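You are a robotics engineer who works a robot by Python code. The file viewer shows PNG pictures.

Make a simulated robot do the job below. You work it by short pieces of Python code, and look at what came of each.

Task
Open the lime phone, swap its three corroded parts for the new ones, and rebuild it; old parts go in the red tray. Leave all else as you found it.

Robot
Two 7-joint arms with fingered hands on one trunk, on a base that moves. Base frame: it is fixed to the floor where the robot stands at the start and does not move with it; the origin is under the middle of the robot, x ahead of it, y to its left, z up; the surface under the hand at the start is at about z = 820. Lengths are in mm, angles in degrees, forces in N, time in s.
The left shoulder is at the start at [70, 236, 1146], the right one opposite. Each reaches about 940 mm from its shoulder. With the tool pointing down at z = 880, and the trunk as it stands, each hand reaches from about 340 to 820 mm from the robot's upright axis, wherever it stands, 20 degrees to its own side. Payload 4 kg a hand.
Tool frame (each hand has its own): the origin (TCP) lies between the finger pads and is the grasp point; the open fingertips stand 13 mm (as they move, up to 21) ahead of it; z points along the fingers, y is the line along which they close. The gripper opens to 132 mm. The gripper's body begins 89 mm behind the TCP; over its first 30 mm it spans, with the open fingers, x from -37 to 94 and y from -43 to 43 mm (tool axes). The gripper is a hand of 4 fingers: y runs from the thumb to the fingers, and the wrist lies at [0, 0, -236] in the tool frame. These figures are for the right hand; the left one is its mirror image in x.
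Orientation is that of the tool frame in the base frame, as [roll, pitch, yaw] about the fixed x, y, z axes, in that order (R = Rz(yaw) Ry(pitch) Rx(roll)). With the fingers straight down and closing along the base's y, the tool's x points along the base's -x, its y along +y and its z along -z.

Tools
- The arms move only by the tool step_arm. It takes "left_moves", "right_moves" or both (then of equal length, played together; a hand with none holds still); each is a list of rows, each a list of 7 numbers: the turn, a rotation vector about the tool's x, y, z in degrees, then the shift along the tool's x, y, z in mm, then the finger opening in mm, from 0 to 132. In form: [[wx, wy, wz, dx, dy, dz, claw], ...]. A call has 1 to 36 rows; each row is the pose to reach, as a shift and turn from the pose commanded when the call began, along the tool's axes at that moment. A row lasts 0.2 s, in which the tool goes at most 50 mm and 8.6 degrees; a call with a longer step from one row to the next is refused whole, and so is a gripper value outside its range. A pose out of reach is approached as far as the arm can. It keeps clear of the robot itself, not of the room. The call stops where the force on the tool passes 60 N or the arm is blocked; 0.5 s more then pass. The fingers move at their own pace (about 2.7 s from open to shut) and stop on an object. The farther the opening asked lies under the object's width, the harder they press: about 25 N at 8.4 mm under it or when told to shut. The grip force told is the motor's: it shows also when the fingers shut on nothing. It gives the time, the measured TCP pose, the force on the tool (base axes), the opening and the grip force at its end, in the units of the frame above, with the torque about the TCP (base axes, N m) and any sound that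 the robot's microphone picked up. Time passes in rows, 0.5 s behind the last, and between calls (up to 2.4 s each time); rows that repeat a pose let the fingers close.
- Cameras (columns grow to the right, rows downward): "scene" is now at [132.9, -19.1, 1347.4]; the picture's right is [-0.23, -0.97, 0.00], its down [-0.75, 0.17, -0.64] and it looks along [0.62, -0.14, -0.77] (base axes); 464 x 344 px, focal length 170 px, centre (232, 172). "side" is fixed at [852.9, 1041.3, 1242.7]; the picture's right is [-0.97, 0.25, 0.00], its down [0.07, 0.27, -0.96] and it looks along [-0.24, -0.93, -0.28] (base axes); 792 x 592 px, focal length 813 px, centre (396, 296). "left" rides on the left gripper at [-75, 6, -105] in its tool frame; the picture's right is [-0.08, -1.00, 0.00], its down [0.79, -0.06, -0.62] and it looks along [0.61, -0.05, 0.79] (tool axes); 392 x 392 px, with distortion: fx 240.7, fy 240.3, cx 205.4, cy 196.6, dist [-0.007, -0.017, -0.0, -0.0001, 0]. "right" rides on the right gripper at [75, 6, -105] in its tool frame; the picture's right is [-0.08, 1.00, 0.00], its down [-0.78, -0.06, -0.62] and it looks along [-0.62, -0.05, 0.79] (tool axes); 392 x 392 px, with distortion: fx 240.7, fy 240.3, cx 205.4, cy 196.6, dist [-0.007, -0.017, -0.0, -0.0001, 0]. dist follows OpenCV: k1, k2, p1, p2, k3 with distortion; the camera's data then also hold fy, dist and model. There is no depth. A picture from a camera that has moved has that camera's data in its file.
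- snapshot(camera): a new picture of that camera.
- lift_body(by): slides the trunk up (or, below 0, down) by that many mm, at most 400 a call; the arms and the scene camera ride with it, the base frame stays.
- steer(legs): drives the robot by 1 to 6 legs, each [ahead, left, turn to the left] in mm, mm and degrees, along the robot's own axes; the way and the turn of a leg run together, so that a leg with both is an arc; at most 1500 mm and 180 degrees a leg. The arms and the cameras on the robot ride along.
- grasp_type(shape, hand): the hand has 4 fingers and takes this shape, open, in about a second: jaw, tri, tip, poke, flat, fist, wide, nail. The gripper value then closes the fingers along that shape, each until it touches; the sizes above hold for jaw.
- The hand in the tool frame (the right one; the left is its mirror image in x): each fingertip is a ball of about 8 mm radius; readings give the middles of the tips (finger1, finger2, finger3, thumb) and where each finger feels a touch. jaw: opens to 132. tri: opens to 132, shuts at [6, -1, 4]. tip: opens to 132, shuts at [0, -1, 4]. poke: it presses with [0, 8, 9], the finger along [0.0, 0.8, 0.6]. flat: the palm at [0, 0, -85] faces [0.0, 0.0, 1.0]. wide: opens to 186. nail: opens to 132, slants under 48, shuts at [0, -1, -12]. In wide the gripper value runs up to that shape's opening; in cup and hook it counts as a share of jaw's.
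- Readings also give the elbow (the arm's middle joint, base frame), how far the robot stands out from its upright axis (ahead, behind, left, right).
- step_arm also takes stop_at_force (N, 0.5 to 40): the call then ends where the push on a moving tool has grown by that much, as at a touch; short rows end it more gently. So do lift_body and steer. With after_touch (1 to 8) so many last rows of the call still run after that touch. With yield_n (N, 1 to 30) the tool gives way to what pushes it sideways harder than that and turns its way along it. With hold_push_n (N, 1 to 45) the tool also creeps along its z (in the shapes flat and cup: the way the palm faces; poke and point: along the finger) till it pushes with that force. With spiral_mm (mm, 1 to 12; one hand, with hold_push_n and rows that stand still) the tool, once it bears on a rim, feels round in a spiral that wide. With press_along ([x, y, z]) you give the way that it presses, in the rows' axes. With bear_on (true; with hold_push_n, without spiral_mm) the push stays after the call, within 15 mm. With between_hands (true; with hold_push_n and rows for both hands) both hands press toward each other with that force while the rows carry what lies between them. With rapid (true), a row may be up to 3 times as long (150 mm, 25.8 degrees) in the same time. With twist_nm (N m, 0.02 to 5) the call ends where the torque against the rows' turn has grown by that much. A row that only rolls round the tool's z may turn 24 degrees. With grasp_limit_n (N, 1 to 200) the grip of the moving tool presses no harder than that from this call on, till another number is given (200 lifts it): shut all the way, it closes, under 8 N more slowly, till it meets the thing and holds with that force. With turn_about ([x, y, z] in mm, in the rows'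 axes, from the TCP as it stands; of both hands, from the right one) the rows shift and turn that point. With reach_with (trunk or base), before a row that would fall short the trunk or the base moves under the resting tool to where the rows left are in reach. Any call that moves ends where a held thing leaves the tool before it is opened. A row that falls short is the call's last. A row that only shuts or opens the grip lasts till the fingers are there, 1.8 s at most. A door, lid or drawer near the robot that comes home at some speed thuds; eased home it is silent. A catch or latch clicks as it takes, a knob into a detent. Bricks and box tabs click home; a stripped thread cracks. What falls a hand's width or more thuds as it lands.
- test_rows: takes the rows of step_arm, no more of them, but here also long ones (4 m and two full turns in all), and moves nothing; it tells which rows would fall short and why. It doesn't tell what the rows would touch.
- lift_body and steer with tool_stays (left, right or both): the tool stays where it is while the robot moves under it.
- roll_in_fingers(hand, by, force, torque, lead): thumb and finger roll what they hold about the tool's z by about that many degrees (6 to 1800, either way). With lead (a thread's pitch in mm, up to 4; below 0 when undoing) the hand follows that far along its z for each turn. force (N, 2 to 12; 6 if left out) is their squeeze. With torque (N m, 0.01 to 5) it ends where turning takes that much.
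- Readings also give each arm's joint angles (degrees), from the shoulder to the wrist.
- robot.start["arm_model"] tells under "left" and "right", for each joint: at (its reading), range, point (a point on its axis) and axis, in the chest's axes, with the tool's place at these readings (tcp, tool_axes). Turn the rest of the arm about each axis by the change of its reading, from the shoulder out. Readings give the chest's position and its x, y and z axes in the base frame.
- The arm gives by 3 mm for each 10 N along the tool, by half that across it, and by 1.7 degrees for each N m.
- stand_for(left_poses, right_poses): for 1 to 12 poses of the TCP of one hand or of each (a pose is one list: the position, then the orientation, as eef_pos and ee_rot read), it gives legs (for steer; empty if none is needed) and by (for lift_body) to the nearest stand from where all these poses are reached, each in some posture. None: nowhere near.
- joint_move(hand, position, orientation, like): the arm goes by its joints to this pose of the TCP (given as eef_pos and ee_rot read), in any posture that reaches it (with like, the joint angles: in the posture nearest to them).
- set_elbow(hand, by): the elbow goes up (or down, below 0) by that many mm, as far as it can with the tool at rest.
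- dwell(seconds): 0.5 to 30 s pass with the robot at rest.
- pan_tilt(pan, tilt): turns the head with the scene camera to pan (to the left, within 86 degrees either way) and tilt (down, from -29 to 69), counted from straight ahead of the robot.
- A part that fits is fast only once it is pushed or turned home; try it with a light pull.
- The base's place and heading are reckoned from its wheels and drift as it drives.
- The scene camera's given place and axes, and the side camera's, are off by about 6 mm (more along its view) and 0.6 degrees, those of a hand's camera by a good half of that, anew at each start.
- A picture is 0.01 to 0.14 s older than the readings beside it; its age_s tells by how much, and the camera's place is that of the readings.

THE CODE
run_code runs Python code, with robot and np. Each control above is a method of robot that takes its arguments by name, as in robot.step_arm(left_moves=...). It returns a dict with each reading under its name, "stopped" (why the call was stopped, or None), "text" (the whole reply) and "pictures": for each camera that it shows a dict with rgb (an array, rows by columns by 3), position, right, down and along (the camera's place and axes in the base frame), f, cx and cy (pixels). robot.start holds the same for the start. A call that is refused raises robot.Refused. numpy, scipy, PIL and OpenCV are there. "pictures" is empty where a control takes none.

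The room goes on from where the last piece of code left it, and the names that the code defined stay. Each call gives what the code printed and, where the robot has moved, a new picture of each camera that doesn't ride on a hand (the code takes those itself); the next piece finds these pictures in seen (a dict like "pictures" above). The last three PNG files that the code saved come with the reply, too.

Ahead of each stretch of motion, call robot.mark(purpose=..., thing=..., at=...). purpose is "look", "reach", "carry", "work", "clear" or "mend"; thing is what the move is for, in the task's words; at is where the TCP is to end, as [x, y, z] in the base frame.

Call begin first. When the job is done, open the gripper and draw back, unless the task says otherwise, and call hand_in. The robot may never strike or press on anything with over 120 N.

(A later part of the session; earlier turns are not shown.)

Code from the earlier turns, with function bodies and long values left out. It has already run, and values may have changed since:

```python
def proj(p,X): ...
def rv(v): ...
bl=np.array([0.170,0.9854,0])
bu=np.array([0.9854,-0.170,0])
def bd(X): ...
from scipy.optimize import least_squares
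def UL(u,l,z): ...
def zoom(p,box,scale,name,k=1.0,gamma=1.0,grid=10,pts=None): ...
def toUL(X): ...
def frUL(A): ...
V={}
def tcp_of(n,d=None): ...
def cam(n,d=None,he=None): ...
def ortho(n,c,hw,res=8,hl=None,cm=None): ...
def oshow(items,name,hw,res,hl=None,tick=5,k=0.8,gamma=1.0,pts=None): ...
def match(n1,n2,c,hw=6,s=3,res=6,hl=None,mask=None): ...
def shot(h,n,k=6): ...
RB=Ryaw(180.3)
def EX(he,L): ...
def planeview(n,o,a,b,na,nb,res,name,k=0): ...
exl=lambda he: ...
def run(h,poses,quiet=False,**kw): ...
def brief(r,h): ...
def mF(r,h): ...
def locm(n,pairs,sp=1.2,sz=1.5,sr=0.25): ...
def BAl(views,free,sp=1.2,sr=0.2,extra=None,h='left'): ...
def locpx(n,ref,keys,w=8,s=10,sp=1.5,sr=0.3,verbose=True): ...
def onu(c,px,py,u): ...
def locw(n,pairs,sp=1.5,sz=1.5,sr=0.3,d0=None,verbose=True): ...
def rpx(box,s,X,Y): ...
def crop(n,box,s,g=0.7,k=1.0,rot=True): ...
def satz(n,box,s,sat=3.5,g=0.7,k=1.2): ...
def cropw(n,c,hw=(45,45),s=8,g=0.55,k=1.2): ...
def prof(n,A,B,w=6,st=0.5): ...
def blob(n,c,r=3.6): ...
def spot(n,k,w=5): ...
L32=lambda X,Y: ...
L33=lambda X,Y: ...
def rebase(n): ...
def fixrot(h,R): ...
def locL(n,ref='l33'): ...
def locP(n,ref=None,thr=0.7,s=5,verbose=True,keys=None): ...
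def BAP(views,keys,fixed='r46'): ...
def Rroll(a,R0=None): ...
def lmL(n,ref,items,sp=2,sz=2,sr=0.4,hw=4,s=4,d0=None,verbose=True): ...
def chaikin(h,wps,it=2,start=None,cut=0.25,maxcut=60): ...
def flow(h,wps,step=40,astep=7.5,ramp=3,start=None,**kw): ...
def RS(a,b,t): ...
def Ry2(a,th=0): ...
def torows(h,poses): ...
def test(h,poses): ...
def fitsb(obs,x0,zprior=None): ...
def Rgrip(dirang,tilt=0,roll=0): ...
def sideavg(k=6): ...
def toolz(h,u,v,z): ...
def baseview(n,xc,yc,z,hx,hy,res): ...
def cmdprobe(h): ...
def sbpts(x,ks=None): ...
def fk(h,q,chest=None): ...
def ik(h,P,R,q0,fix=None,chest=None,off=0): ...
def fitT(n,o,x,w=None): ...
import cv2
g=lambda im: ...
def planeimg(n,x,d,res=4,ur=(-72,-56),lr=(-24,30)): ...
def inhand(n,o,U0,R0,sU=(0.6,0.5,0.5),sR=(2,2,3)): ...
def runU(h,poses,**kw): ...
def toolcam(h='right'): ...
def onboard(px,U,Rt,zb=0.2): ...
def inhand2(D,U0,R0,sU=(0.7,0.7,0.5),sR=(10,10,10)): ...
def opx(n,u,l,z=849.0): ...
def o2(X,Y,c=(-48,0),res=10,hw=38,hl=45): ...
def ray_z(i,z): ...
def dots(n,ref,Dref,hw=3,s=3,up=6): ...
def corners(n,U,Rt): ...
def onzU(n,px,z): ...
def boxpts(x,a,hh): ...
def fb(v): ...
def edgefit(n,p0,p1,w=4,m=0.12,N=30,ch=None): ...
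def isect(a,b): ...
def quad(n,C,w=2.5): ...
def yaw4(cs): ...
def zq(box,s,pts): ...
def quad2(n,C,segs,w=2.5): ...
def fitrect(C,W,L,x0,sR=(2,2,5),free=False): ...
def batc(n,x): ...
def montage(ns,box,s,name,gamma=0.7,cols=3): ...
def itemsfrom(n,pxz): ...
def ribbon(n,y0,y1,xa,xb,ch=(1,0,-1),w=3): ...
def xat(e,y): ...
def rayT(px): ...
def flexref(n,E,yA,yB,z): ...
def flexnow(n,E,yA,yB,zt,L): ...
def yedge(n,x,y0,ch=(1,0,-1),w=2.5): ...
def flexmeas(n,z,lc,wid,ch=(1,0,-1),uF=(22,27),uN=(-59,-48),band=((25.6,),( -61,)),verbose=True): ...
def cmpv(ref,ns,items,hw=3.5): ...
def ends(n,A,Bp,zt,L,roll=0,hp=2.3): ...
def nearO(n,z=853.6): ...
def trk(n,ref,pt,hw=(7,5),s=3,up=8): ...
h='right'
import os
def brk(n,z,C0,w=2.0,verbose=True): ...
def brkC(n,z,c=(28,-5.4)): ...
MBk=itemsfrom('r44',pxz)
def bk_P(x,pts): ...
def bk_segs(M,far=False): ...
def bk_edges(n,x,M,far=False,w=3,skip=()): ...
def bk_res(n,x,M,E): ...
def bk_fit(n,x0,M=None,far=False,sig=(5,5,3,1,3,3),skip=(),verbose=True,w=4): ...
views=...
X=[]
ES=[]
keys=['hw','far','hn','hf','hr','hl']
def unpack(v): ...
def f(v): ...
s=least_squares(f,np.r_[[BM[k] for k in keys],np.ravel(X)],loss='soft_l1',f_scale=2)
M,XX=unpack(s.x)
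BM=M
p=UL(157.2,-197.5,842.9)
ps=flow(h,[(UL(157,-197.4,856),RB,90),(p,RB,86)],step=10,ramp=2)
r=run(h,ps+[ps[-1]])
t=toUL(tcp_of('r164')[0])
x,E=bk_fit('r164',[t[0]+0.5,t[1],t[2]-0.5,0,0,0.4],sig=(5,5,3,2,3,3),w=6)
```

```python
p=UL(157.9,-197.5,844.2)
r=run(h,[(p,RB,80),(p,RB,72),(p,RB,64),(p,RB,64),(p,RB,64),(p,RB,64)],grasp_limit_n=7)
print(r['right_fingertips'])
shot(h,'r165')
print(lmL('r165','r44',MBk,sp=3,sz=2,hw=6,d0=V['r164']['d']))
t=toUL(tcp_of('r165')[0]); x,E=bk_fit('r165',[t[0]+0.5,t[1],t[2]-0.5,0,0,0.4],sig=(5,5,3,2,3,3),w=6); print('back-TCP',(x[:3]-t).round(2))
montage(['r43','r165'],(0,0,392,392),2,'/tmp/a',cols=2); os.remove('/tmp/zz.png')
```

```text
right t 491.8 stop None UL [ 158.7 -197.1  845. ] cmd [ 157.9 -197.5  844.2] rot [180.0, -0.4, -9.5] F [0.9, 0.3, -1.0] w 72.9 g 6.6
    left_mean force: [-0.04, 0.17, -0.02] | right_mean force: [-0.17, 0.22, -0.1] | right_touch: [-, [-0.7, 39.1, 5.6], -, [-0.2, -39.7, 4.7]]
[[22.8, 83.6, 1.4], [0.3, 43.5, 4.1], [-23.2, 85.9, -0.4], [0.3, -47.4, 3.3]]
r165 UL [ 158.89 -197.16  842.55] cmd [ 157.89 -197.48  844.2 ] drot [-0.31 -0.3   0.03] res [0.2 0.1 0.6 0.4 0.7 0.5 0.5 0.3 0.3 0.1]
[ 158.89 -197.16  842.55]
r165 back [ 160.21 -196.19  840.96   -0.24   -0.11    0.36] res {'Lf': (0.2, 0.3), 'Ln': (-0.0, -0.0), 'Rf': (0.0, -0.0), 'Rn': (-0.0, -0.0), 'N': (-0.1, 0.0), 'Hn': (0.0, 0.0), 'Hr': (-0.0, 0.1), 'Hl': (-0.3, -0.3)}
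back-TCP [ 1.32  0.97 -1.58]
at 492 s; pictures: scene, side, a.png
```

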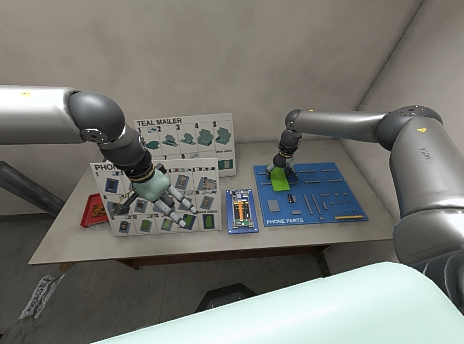

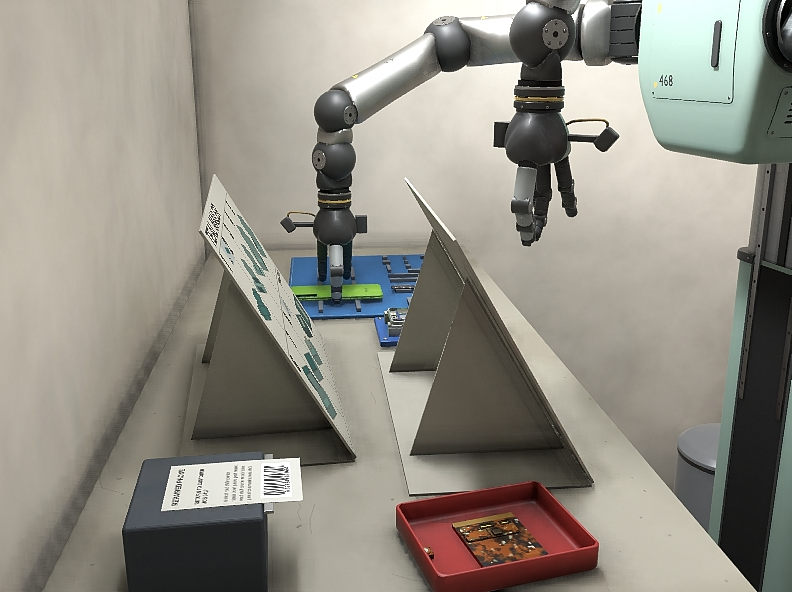

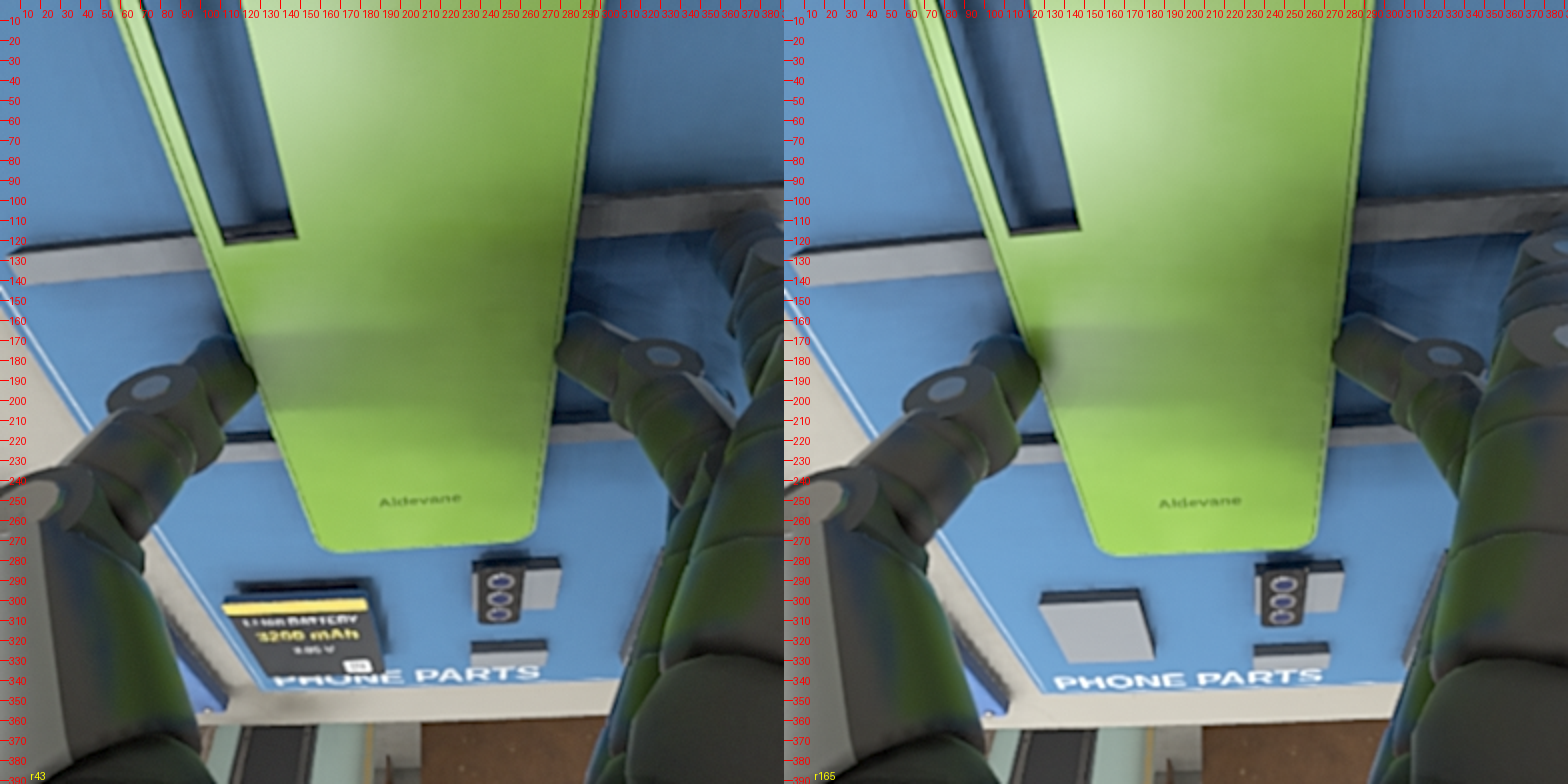

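```python
robot.mark(purpose='carry',thing='lime back cover',at=[float(x) for x in UL(-4.3,-1.2,858.5)])
ps=flow(h,[(UL(157.9,-197.5,862),RB,64),(UL(135,-185,884),RB,64),(UL(20,-70,888),RB,64),(UL(-4.3,-1.2,886),RB,64),(UL(-4.3,-1.2,873),RB,64)],step=22,ramp=4)
print(len(ps)); print(test(h,ps))
r=run(h,ps+[ps[-1]])
shot(h,'r166')
t=toUL(tcp_of('r166')[0]); x,E=bk_fit('r166',[t[0]+1.3,t[1]+1,t[2]-1.5,0,0,0.4],sig=(5,5,3,2,3,3),w=6); print('back-TCP',(x[:3]-t).round(2))
montage(['r41','r166'],(0,0,392,392),2,'/tmp/a',cols=2); os.remove('/tmp/zz.png')
zoom(seen['side'],(330,250,470,360),7,'/tmp/b',gamma=0.9)
```

```text
18
every row is in reach
right fingertips at the last pose, as now bent (base frame): [[469.0, -223.0, 871.0], [453.0, -178.0, 868.0], [423.0, -217.0, 873.0], [468.0, -90.0, 869.0]]
right t 496.4 stop None UL [ -4.3  -1.8 873.1] cmd [ -4.3  -1.2 873. ] rot [180.0, -0.4, -9.5] F [-0.4, 0.1, -0.3] w 72.9 g 6.4
    right_touch: [-, [-0.4, 38.6, 5.0], -, [0.4, -39.8, 4.6]]
r166 back [ -3.06  -0.14 871.14   0.09  -1.01   0.3 ] res {'Lf': (0.2, 0.2), 'Ln': (0.0, -0.2), 'Rf': (0.1, -0.2), 'Rn': (-0.2, 0.3), 'N': (0.1, -0.0), 'Hn': (-0.0, -0.0), 'Hr': (0.0, 0.2), 'Hl': (-0.3, -0.2)}
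back-TCP [ 1.24  1.06 -1.86]
at 496 s; pictures: scene, side, a.png, b.png
```

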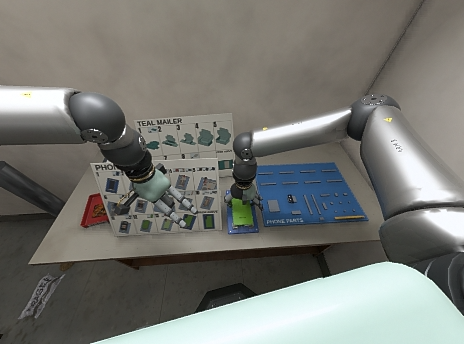

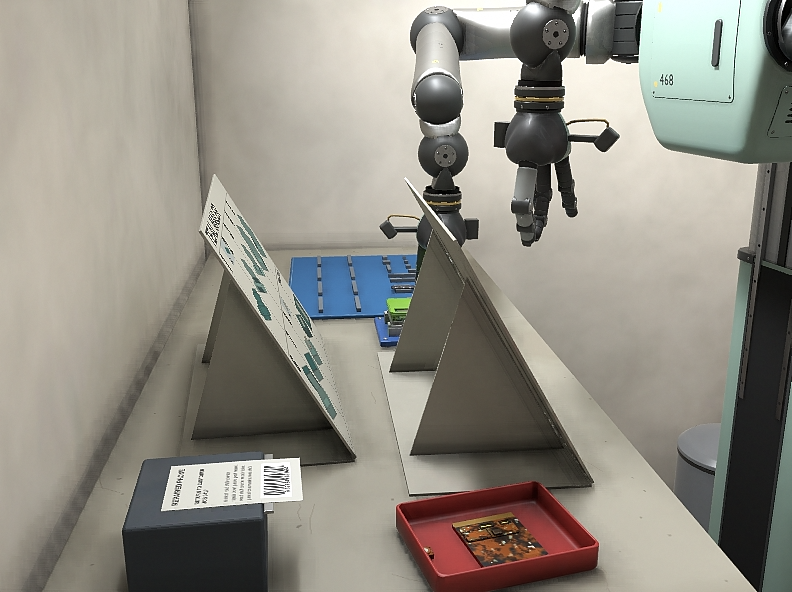

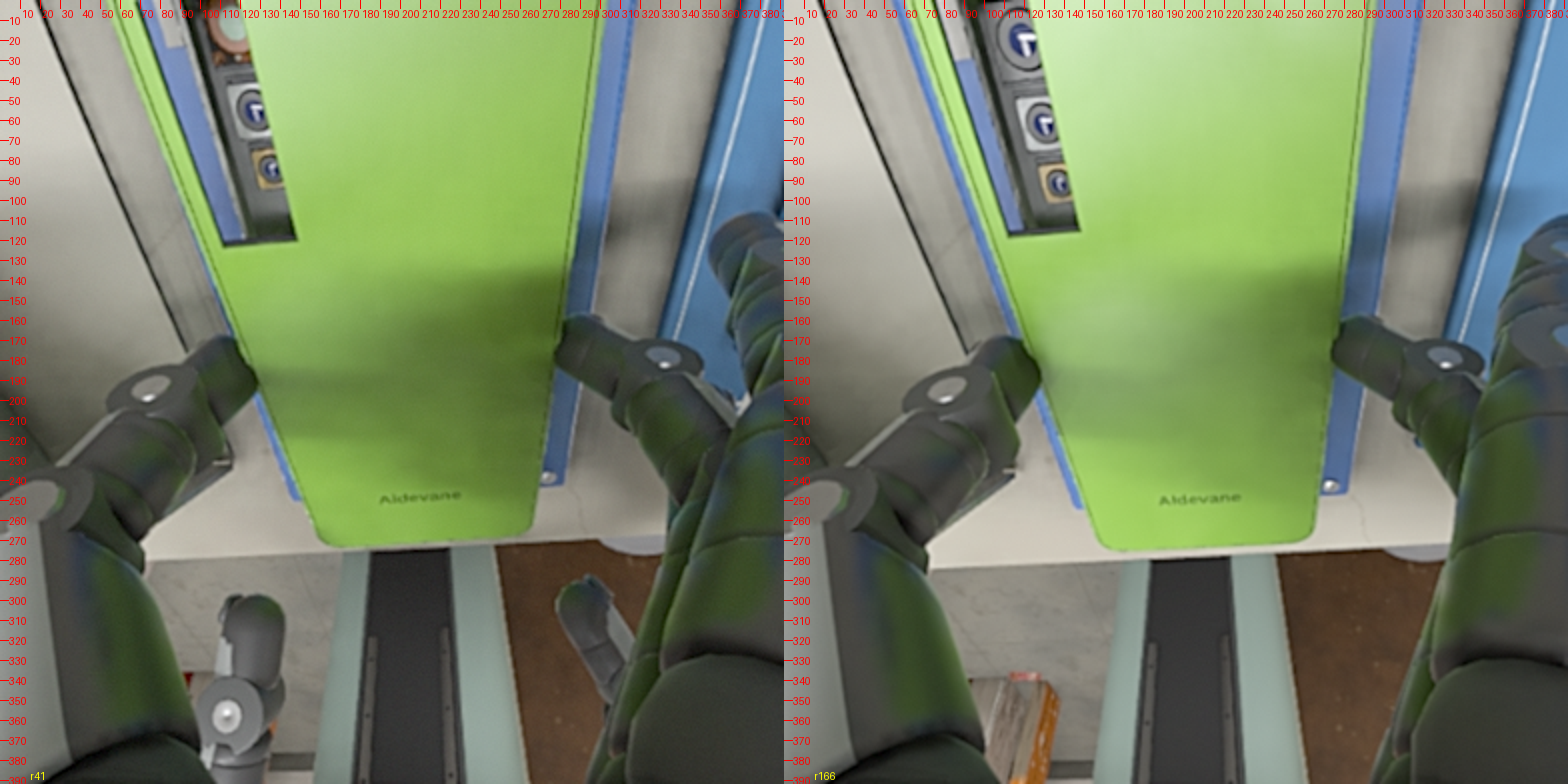

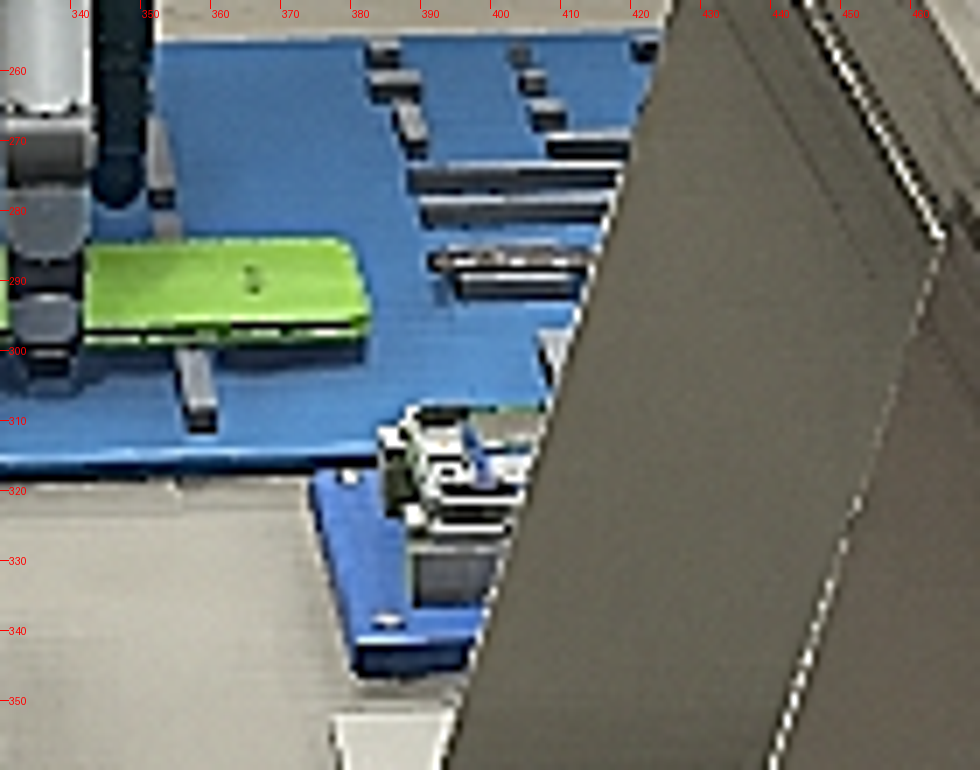

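```python
V['r166']['d']=np.r_[frUL(np.array([0.8,1.0,-1.0]))-frUL(np.zeros(3)),0.1,0.1,0.1]
oshow([('r162',(52,30,853.5)),('r166',(52,30,853.5))],'/tmp/a',26,14,hl=16,gamma=0.8)
oshow([('r162',(-88,0,831.5)),('r166',(-88,0,831.5))],'/tmp/b',30,6,hl=68,gamma=0.9)
oshow([('r155',(-88,0,831.5)),('r39',(-88,0,831.5))],'/tmp/c',30,6,hl=68,gamma=0.9)
```

```text
at 496 s; pictures: a.png, b.png, c.png
```

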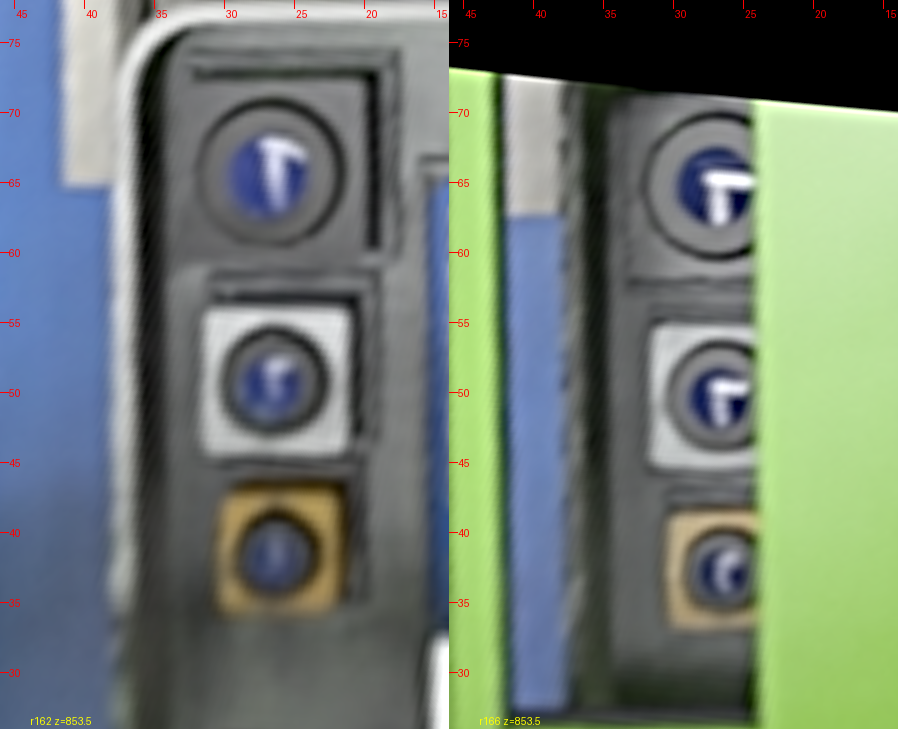

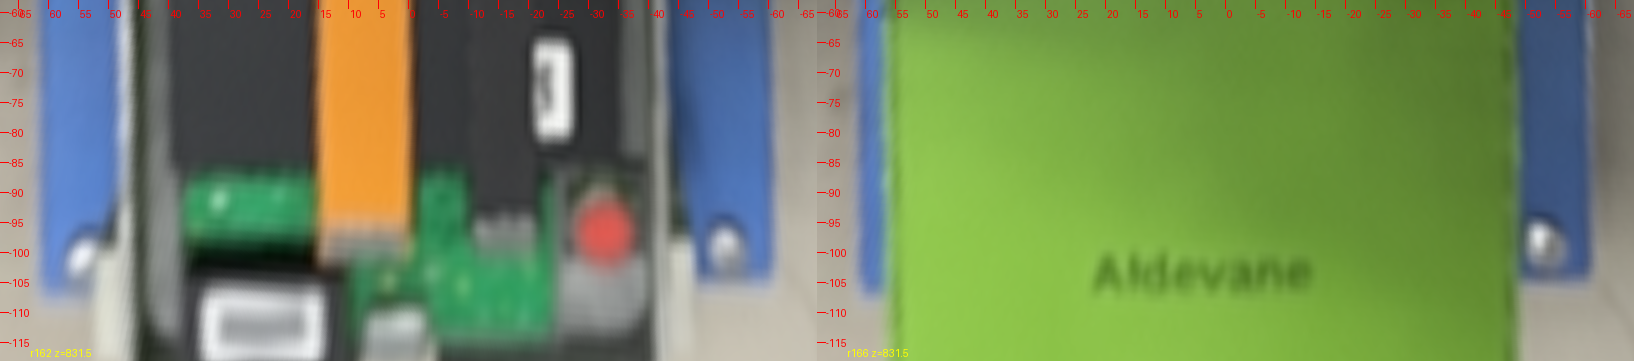

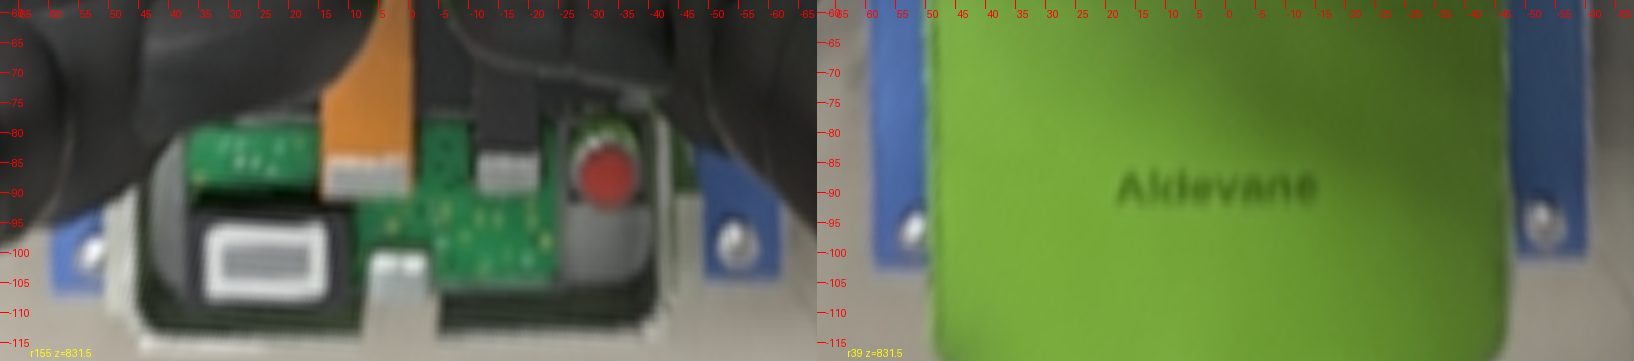

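```python
NE=[(-64.0,-29.8,851.8),(-73,17,853.4),(-76.5,-0.8,852.4),(-63.5,3.3,853.6),(-63.5,-15.6,853.6)]
cmpv('r155',['r162','r159','r153'],NE)
CC=[(55.3,30.4),(46.2,30.4),(41.8,29.4),(35.0,29.4),(50.5,29),(38.4,28.3)]
for c in CC:
    out=[]
    for z in (851,852,853,854):
        d=[match('r162',n,np.array(c+(z,)),2.2,1.5,res=10)[0][:2]-np.array(c) for n in ('r155','r153','r145')]
        out.append('%g: %s'%(z,np.round(np.mean(d,0),2)))
    print(c,' '.join(out))
oshow([('r162',(52,28,852.8)),('r155',(52,28,852.8)),('r166',(52,28,852.8))],'/tmp/a',22,16,hl=13,gamma=0.8)
```

```text
(-64.0, -29.8, 851.8) r162 -0.29 +0.03 (0.64) | r159 +1.58 -0.20 (0.63) | r153 -0.14 -0.23 (0.88)
(-73, 17, 853.4) r162 -1.12 +2.00 (0.98) | r159 -0.16 +2.00 (0.93) | r153 -0.97 +2.00 (0.99)
(-76.5, -0.8, 852.4) r162 -0.57 +0.18 (0.95) | r159 +0.88 +0.05 (0.98) | r153 -0.48 -0.27 (0.98)
(-63.5, 3.3, 853.6) r162 +0.14 +0.55 (0.83) | r159 +1.15 +1.64 (0.79) | r153 -0.56 +1.83 (0.95)
(-63.5, -15.6, 853.6) r162 -0.65 +0.74 (0.86) | r159 +1.00 -0.28 (0.82) | r153 -1.38 +0.04 (0.94)
(55.3, 30.4) 851: [ 1.04 -0.51] 852: [ 0.54 -0.12] 853: [ 0.04 -0.04] 854: [-0.53  0.07]
(46.2, 30.4) 851: [ 0.92 -0.12] 852: [ 0.51 -0.12] 853: [ 0.12 -0.12] 854: [-0.29 -0.1 ]
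(41.8, 29.4) 851: [ 0.52 -0.06] 852: [ 0.12 -0.02] 853: [-0.29  0.  ] 854: [-0.73  0.07]
(35.0, 29.4) 851: [ 0.86 -0.21] 852: [ 0.46 -0.22] 853: [-0.  -0.2] 854: [-0.4  -0.13]
(50.5, 29) 851: [0.4  0.12] 852: [0.21 0.12] 853: [0.05 0.06] 854: [-0.21  0.02]
(38.4, 28.3) 851: [ 0.65 -0.04] 852: [ 0.41 -0.13] 853: [ 0.15 -0.14] 854: [-0.19 -0.11]
at 496 s; pictures: a.png
```

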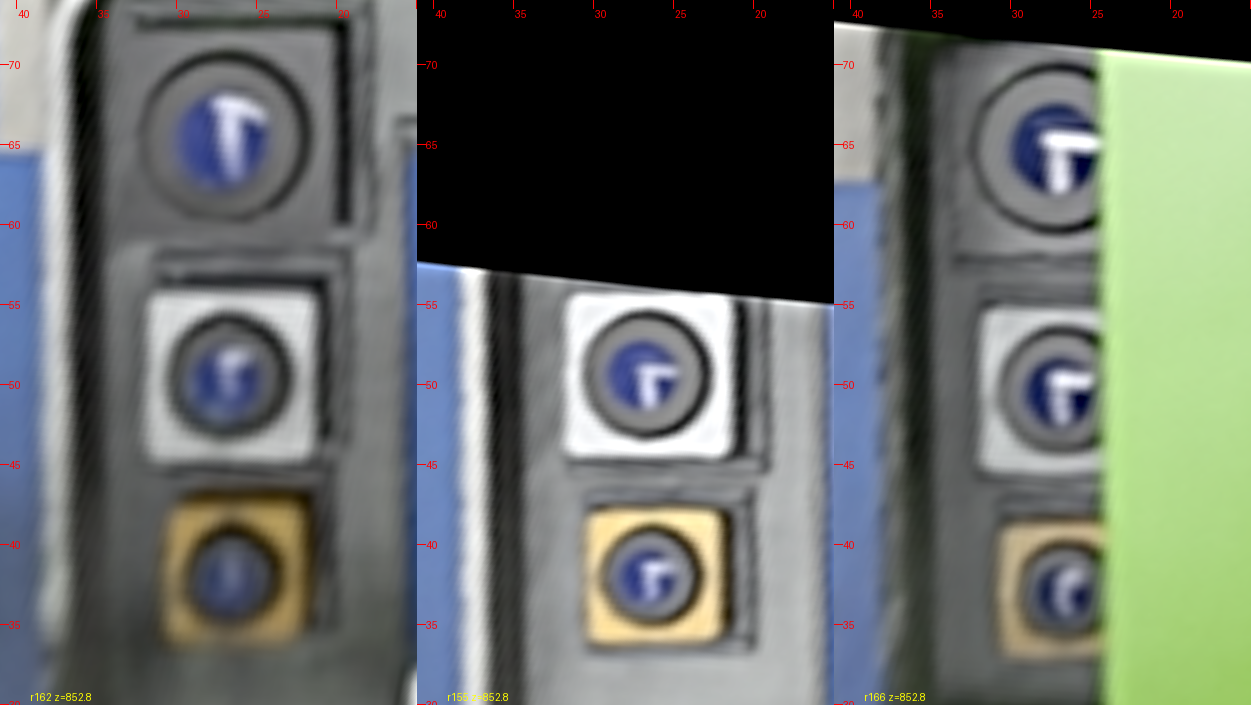

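```python
def locB(n,d0,verbose=True,corr=(0.5,-0.25)):
    V[n]['d']=np.array(d0,float)
    for it in range(3):
        prs=[]
        for ref,c,hw,hl,dc in [('r155',(46.2,30.2,852.9),2.4,2.4,(0,0)),('r155',(41.6,29.2,852.6),2.2,2.2,(0,0)),('r155',(35.0,29.2,852.9),2.2,2.2,(0,0)),('r162',(55.3,30.2,853.0),2.4,2.4,(0,0)),('r162',(65.5,29.3,854.3),4.5,2.6,(0,0)),
                     ('r162',(-101,-57.5,831.2),7,5,corr),('r162',(-104,61.5,831),6,3.5,corr)]:
            c=np.array(c,float); q=proj(cam(n),frUL(c))[0]
            if not(8<q[0]<384 and 8<q[1]<384): continue
            c2,m=match(ref,n,c,hw,2.5 if it==0 else 1.2,res=8,hl=hl)
            if verbose and it==2: print(c,(c2-c)[:2].round(2),round(m,2))
            if m>0.7: prs.append((proj(cam(n),frUL(c2))[0],c+np.r_[dc,0]))
        locw(n,prs,sp=2,sz=0.8,sr=0.25,d0=d0,verbose=verbose and it==2)
    t=toUL(tcp_of(n)[0]); x,E=bk_fit(n,[t[0]+1.3,t[1]+1,t[2]-1.8,0,-0.8,0.4],sig=(5,5,3,2,3,3),w=5,verbose=verbose)
    return t,x
d0=np.r_[frUL(np.array([1.2,1.0,-1.0]))-frUL(np.zeros(3)),0.15,0.1,0.1]
t,x=locB('r166',d0); print(t,x)
# the same measurement on the seated / resting references
def locS(n):
    dsave=V[n]['d'].copy()
    for it in range(3):
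        prs=[]
        for ref,c,hw in [('r155',(50.5,26.6,853.0),5),('r155',(38.3,26.5,852.8),4.5)]:
            c=np.array(c,float); c2,m=match(ref,n,c,hw,2.5,res=8); 
        break
for n in ('r25','r29','r30','r38','r39'):
    t=toUL(tcp_of(n)[0]); x,E=bk_fit(n,[-2.4,0.3,857.3,0,0,0.5],far=n in('r25','r29','r30'),sig=(5,5,3,2,3,3),w=6,verbose=False)
    zc=x[2]-bk_P(x,[(47,26.5)])[0][2]; ztop=bk_P(x,[(47,26.5)])[0][2]
    o=[]
    for c in ((50.5,26.6,853.0),(38.3,26.5,852.8)):
        dz=ztop-856.7 if n in('r25','r29','r30') else 0
        # patch from r155 at true z, from n at shifted z
        a=ortho('r155',np.array(c),4.4,8,4.4); cc=np.array(c)+[0,0,dz]; b=ortho(n,cc,6.9,8,6.9)
        m=cv2.matchTemplate(b,a,cv2.TM_CCOEFF_NORMED); _,mx,_,(xx,yy)=cv2.minMaxLoc(m)
        pos=np.array([c[0]-(yy-(m.shape[0]-1)/2)/8,c[1]-(xx-(m.shape[1]-1)/2)/8,cc[2]])
        o.append((rv(x[3:]).T@(pos-x[:3])).round(2).tolist()+[round(mx,2)])
    print(n,x.round(2),o)
```

```text
[ 46.2  30.2 852.9] [-0.1  -0.11] 0.95
[ 41.6  29.2 852.6] [ 0.08 -0.  ] 0.93
[ 35.   29.2 852.9] [-0.03  0.11] 0.91
[ 55.3  30.2 853. ] [-0.01  0.01] 0.94
[ 65.5  29.3 854.3] [-0.13  0.3 ] 0.47
[-101.   -57.5  831.2] [ 0.78 -0.58] 0.94
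[-104.    61.5  831. ] [0.67 0.17] 0.98
r166 UL [ -2.51  -0.22 872.25] cmd [ -4.3  -1.2 873. ] drot [0.12 0.24 0.05] res [0.4 0.2 0.2 0.  0.5 0.5]
r166 back [ -1.27   0.83 870.38   0.24  -0.74   0.35] res {'Lf': (0.2, 0.2), 'Ln': (0.0, -0.2), 'Rf': (0.1, -0.2), 'Rn': (-0.1, 0.3), 'N': (0.1, -0.0), 'Hn': (-0.0, -0.0), 'Hr': (0.1, 0.2), 'Hl': (-0.3, -0.2)}
[ -2.51  -0.22 872.25] [ -1.27   0.83 870.38   0.24  -0.74   0.35]
r25 [ -2.27   0.25 858.59  -0.02  -0.19   0.39] [[53.06, 26.11, -3.72, 0.89], [41.23, 25.97, -3.88, 0.86]]
r29 [ -2.3    0.67 857.19   0.21  -0.25   0.41] [[52.97, 26.04, -3.72, 0.89], [41.27, 26.02, -3.87, 0.86]]
r30 [ -1.9    0.34 857.72   0.27  -0.17   0.57] [[52.9, 26.1, -3.72, 0.81], [41.32, 25.99, -3.88, 0.83]]
r38 [ -2.84  -0.12 858.22   0.4   -0.37   0.85] [[52.2, 26.78, -5.74, 0.96], [40.75, 26.35, -5.87, 0.92]]
r39 [ -1.81  -0.09 857.94   0.29  -0.47   0.83] [[52.29, 26.78, -5.51, 0.96], [40.83, 26.34, -5.61, 0.93]]
at 496 s; pictures: none, as the robot has not moved
```

```python
def prof(n,u0,u1,l0,z,hw=4):
    a=ortho(n,np.array([(u0+u1)/2,l0,z]),abs(u1-u0)/2,10,hw).mean(0); ls=l0+hw-(np.arange(a.shape[0])+.5)/10
    return ls,a
from scipy.ndimage import gaussian_filter1d
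def wall(n,u0,u1,l0,z=854.5):
    ls,a=prof(n,u0,u1,l0,z); g=a.mean(1); i=np.argmax(gaussian_filter1d(a[:,0],2)); 
    dg=gaussian_filter1d(a[:,0],2,order=1); 
    return round(ls[i],2),round(ls[np.argmax(dg[max(0,i-16):i+1])+max(0,i-16)],2),round(ls[i+np.argmin(dg[i:i+16])],2)
for n in ('r162','r159','r45'):
    print(n,'L',[(u0,wall(n,u0,u1,36.5)) for u0,u1 in ((62,50),(50,38),(-20,-35),(-35,-50),(-50,-62))])
    print(n,'R',[(u0,wall(n,u0,u1,-36.3)) for u0,u1 in ((70,64),(42,30),(-20,-35),(-35,-50),(-50,-62))])
for n in ('r155','r153'):
    print(n,'L',[(u0,wall(n,u0,u1,36.5)) for u0,u1 in ((52,40),(40,25),(20,5),(5,-10),(-68,-76))])
    print(n,'R',[(u0,wall(n,u0,u1,-36.3)) for u0,u1 in ((42,30),(30,15),(15,0),(0,-12),(-66,-76))])
oshow([('r162',(-2,0,854.5)),('r155',(-2,0,854.5))],'/tmp/a',90,6,hl=44,gamma=0.8,pts=[(u,l+0.1+(u+2.6)*0.0087) for u in (-70,-50,-30,10,40,60) for l in (36.3,-36.3)])
```

```text
r162 L [(62, (np.float64(36.75), np.float64(37.45), np.float64(35.85))), (50, (np.float64(36.75), np.float64(37.45), np.float64(35.85))), (-20, (np.float64(36.65), np.float64(37.55), np.float64(35.65))), (-35, (np.float64(36.65), np.float64(37.55), np.float64(35.55))), (-50, (np.float64(36.65), np.float64(37.55), np.float64(35.65)))]
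r162 R [(70, (np.float64(-35.65), np.float64(-34.95), np.float64(-36.15))), (42, (np.float64(-36.05), np.float64(-35.25), np.float64(-36.95))), (-20, (np.float64(-36.65), np.float64(-35.85), np.float64(-37.55))), (-35, (np.float64(-36.75), np.float64(-36.05), np.float64(-37.85))), (-50, (np.float64(-36.85), np.float64(-36.05), np.float64(-37.95)))]
r159 L [(62, (np.float64(36.95), np.float64(37.65), np.float64(36.15))), (50, (np.float64(36.85), np.float64(37.55), np.float64(36.05))), (-20, (np.float64(36.15), np.float64(37.05), np.float64(35.15))), (-35, (np.float64(36.05), np.float64(36.95), np.float64(34.95))), (-50, (np.float64(35.95), np.float64(36.85), np.float64(34.85)))]
r159 R [(70, (np.float64(-35.75), np.float64(-35.05), np.float64(-36.45))), (42, (np.float64(-36.45), np.float64(-34.85), np.float64(-37.05))), (-20, (np.float64(-36.75), np.float64(-36.05), np.float64(-37.65))), (-35, (np.float64(-37.05), np.float64(-36.15), np.float64(-37.95))), (-50, (np.float64(-37.25), np.float64(-36.25), np.float64(-38.15)))]
r45 L [(62, (np.float64(36.85), np.float64(37.65), np.float64(35.85))), (50, (np.float64(36.75), np.float64(37.55), np.float64(35.75))), (-20, (np.float64(36.15), np.float64(37.05), np.float64(35.05))), (-35, (np.float64(36.05), np.float64(37.05), np.float64(34.95))), (-50, (np.float64(35.85), np.float64(36.85), np.float64(34.75)))]
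r45 R [(70, (np.float64(-35.75), np.float64(-35.05), np.float64(-36.35))), (42, (np.float64(-36.25), np.float64(-35.35), np.float64(-37.15))), (-20, (np.float64(-36.75), np.float64(-35.95), np.float64(-37.75))), (-35, (np.float64(-36.85), np.float64(-36.25), np.float64(-37.95))), (-50, (np.float64(-36.95), np.float64(-36.15), np.float64(-37.95)))]
r155 L [(52, (np.float64(36.65), np.float64(37.35), np.float64(35.85))), (40, (np.float64(36.55), np.float64(37.25), np.float64(35.85))), (20, (np.float64(36.45), np.float64(37.15), np.float64(35.65))), (5, (np.float64(36.35), np.float64(37.15), np.float64(35.55))), (-68, (np.float64(36.65), np.float64(38.25), np.float64(35.15)))]
r155 R [(42, (np.float64(-36.15), np.float64(-35.45), np.float64(-36.85))), (30, (np.float64(-36.35), np.float64(-35.65), np.float64(-37.05))), (15, (np.float64(-36.55), np.float64(-35.85), np.float64(-37.35))), (0, (np.float64(-36.65), np.float64(-35.95), np.float64(-37.65))), (-66, (np.float64(-40.35), np.float64(-39.45), np.float64(-40.35)))]
r153 L [(52, (np.float64(36.65), np.float64(37.35), np.float64(35.95))), (40, (np.float64(36.65), np.float64(37.35), np.float64(35.85))), (20, (np.float64(36.55), np.float64(37.25), np.float64(35.75))), (5, (np.float64(36.55), np.float64(37.25), np.float64(35.65))), (-68, (np.float64(37.95), np.float64(39.35), np.float64(36.45)))]
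r153 R [(42, (np.float64(-36.05), np.float64(-35.35), np.float64(-36.75))), (30, (np.float64(-36.25), np.float64(-35.55), np.float64(-36.95))), (15, (np.float64(-36.45), np.float64(-35.75), np.float64(-37.35))), (0, (np.float64(-36.75), np.float64(-36.05), np.float64(-37.45))), (-66, (np.float64(-40.35), np.float64(-39.25), np.float64(-40.35)))]
at 496 s; pictures: a.png
```

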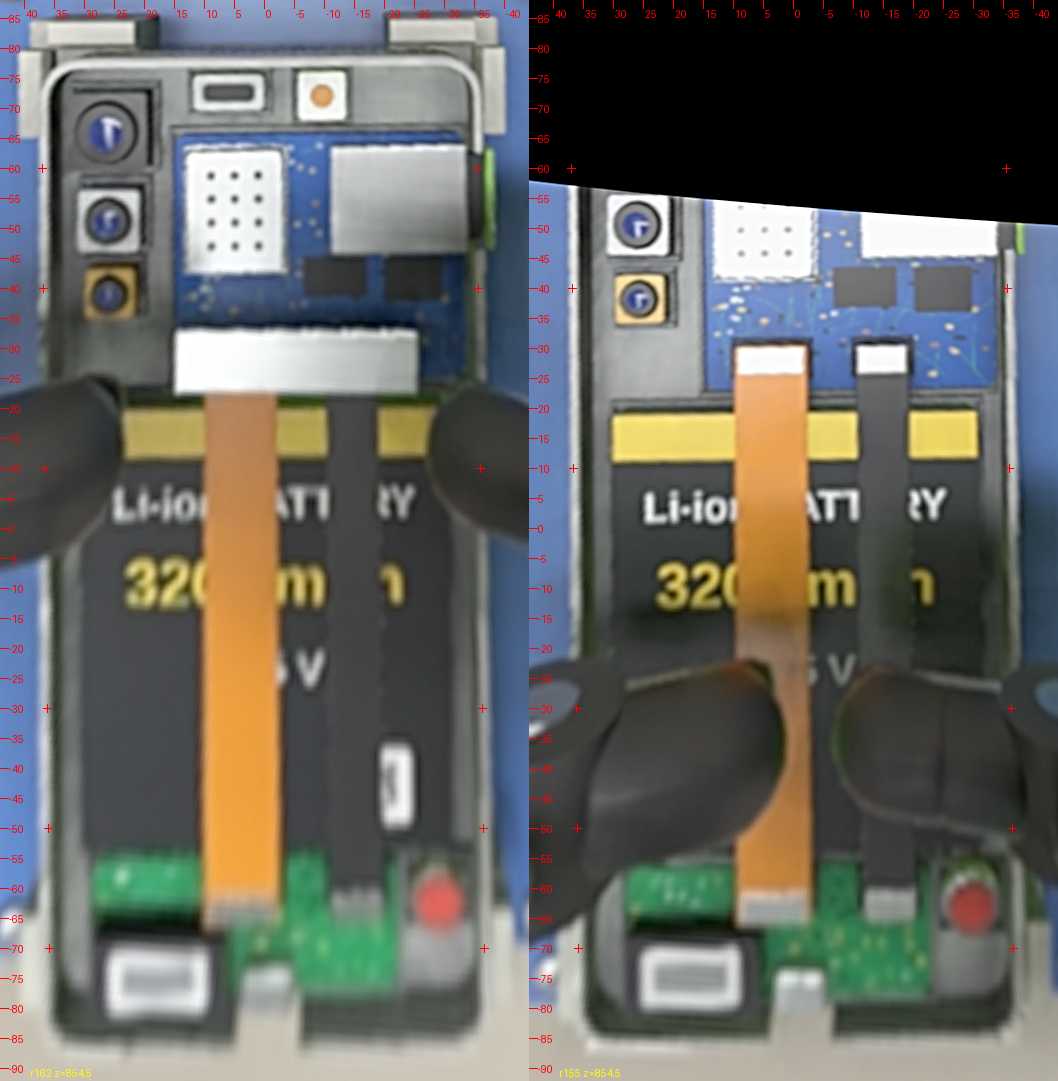

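```python
R2_=rv(0.7*bl-0.15*bu)@RB
ps=[(UL(-4.9,-1.6,871),rv(0.35*bl)@RB,64),(UL(-5.5,-2.0,868.3),R2_,64),(UL(-5.6,-2.05,866.6),R2_,64),(UL(-5.6,-2.05,866),R2_,64),(UL(-5.6,-2.05,866),R2_,64)]
r=run(h,ps)
shot(h,'r167')
t,x=locB('r167',V['r166']['d'],corr=(0.5,0)); print(t,x)
montage(['r166','r167'],(0,0,392,392),2,'/tmp/a',cols=2); os.remove('/tmp/zz.png')
```

```text
right t 497.7 stop None UL [ -4.8  -1.5 865.8] cmd [ -5.6  -2.  866. ] rot [179.8, 0.2, -9.5] F [0.4, -0.5, 1.0] w 72.9 g 5.8
    right_touch: [-, [0.1, 37.4, 5.4], -, [-0.7, -40.5, 3.5]]
[ 46.2  30.2 852.9] [-0.11 -0.03] 0.94
[ 41.6  29.2 852.6] [0.12 0.04] 0.93
[ 35.   29.2 852.9] [-0.02  0.1 ] 0.9
[ 55.3  30.2 853. ] [ 0.01 -0.07] 0.92
[ 65.5  29.3 854.3] [-0.19  0.17] 0.47
[-101.   -57.5  831.2] [ 0.45 -0.24] 0.94
[-104.    61.5  831. ] [0.56 0.14] 0.99
r167 UL [ -3.89  -0.92 864.74] cmd [ -5.6   -2.05 866.  ] drot [ 0.16  0.18 -0.01] res [0.3 0.3 0.2 0.2 0.3 0.2]
r167 back [ -2.64   0.07 862.89   0.28  -0.11   0.32] res {'Lf': (0.0, 0.1), 'Ln': (0.1, -0.2), 'Rf': (-0.0, 0.0), 'Rn': (0.0, 0.0), 'N': (0.0, 0.0), 'Hn': (-0.0, -0.0), 'Hr': (-0.0, -0.0), 'Hl': (-0.0, -0.0)}
[ -3.89  -0.92 864.74] [ -2.64   0.07 862.89   0.28  -0.11   0.32]
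at 498 s; pictures: scene, side, a.png
```

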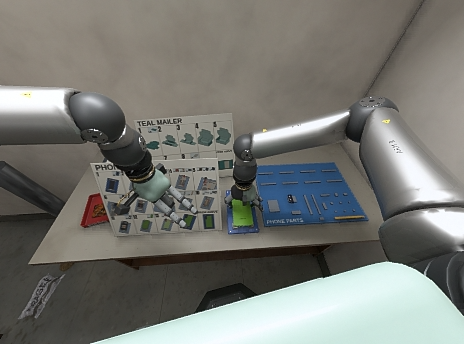

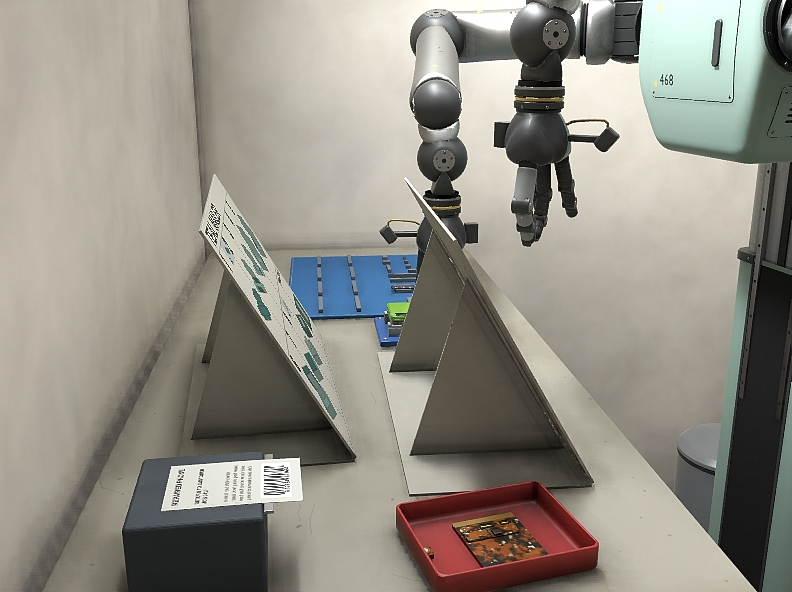

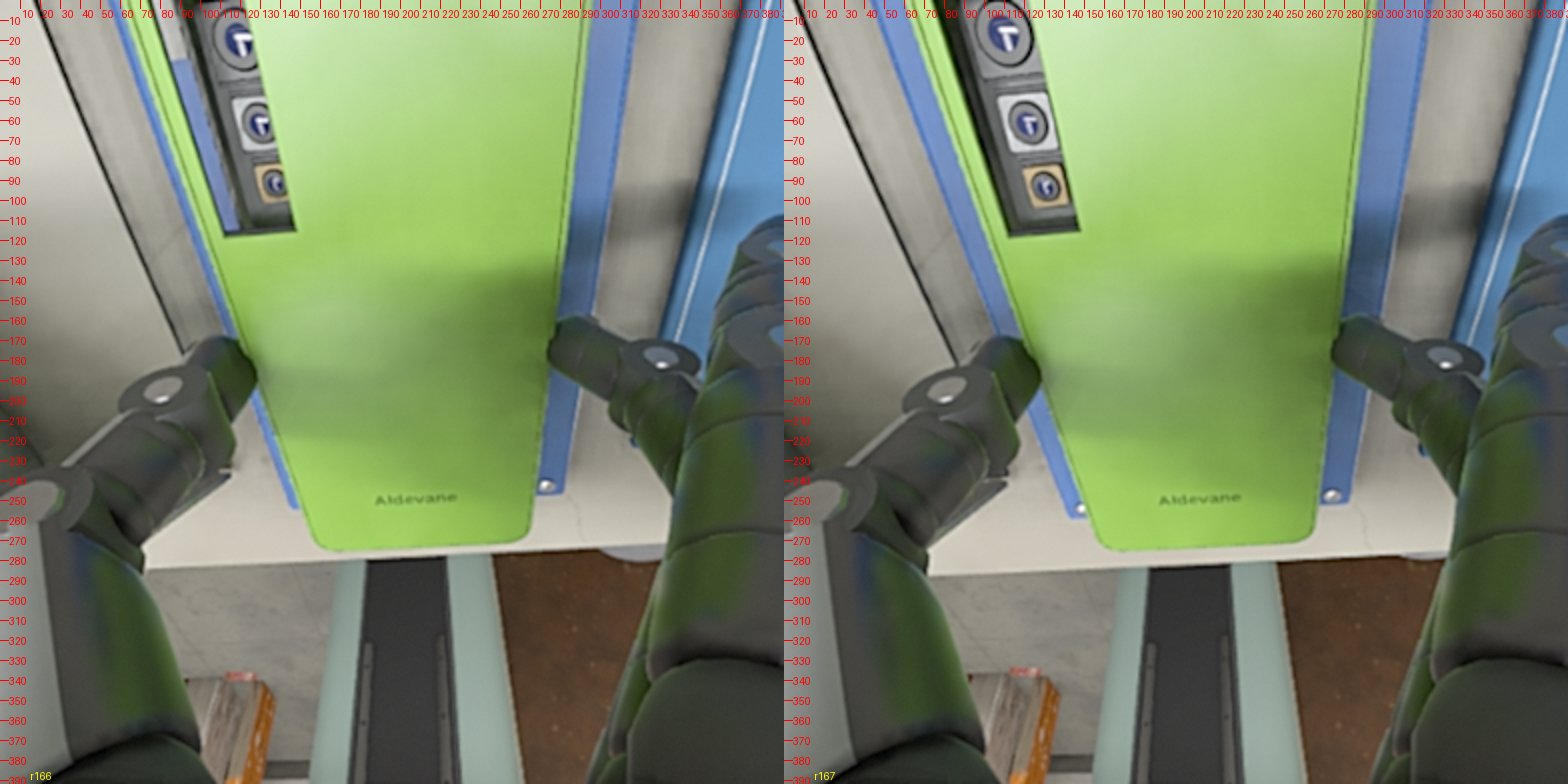

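```python
ps=[(UL(-5.55,-2.05,z),R2_,64) for z in (865.4,864.7,864,863.4,863.4,863.4)]
r=run(h,ps)
shot(h,'r168')
t,x=locB('r168',V['r167']['d'],corr=(0.5,0),verbose=False); print(t.round(2),x.round(2))
montage(['r167','r168'],(0,0,392,392),2,'/tmp/a',cols=2); os.remove('/tmp/zz.png')
```

```text
right t 499.0 stop None UL [ -6.2  -0.8 862.9] cmd [ -5.5  -2.  863.4] rot [179.8, 0.2, -9.5] F [-0.3, 0.0, -0.6] w 72.9 g 7.1
    left_mean force: [-0.05, -0.08, 0.73] | right_mean force: [0.05, -0.05, -0.07] | right_touch: [-, [0.5, 38.1, 5.1], -, [-0.7, -39.6, 4.0]]
[ -3.84  -0.67 861.71] [ -2.49   0.26 859.97   0.18   0.27   0.39]
at 499 s; pictures: scene, side, a.png
```

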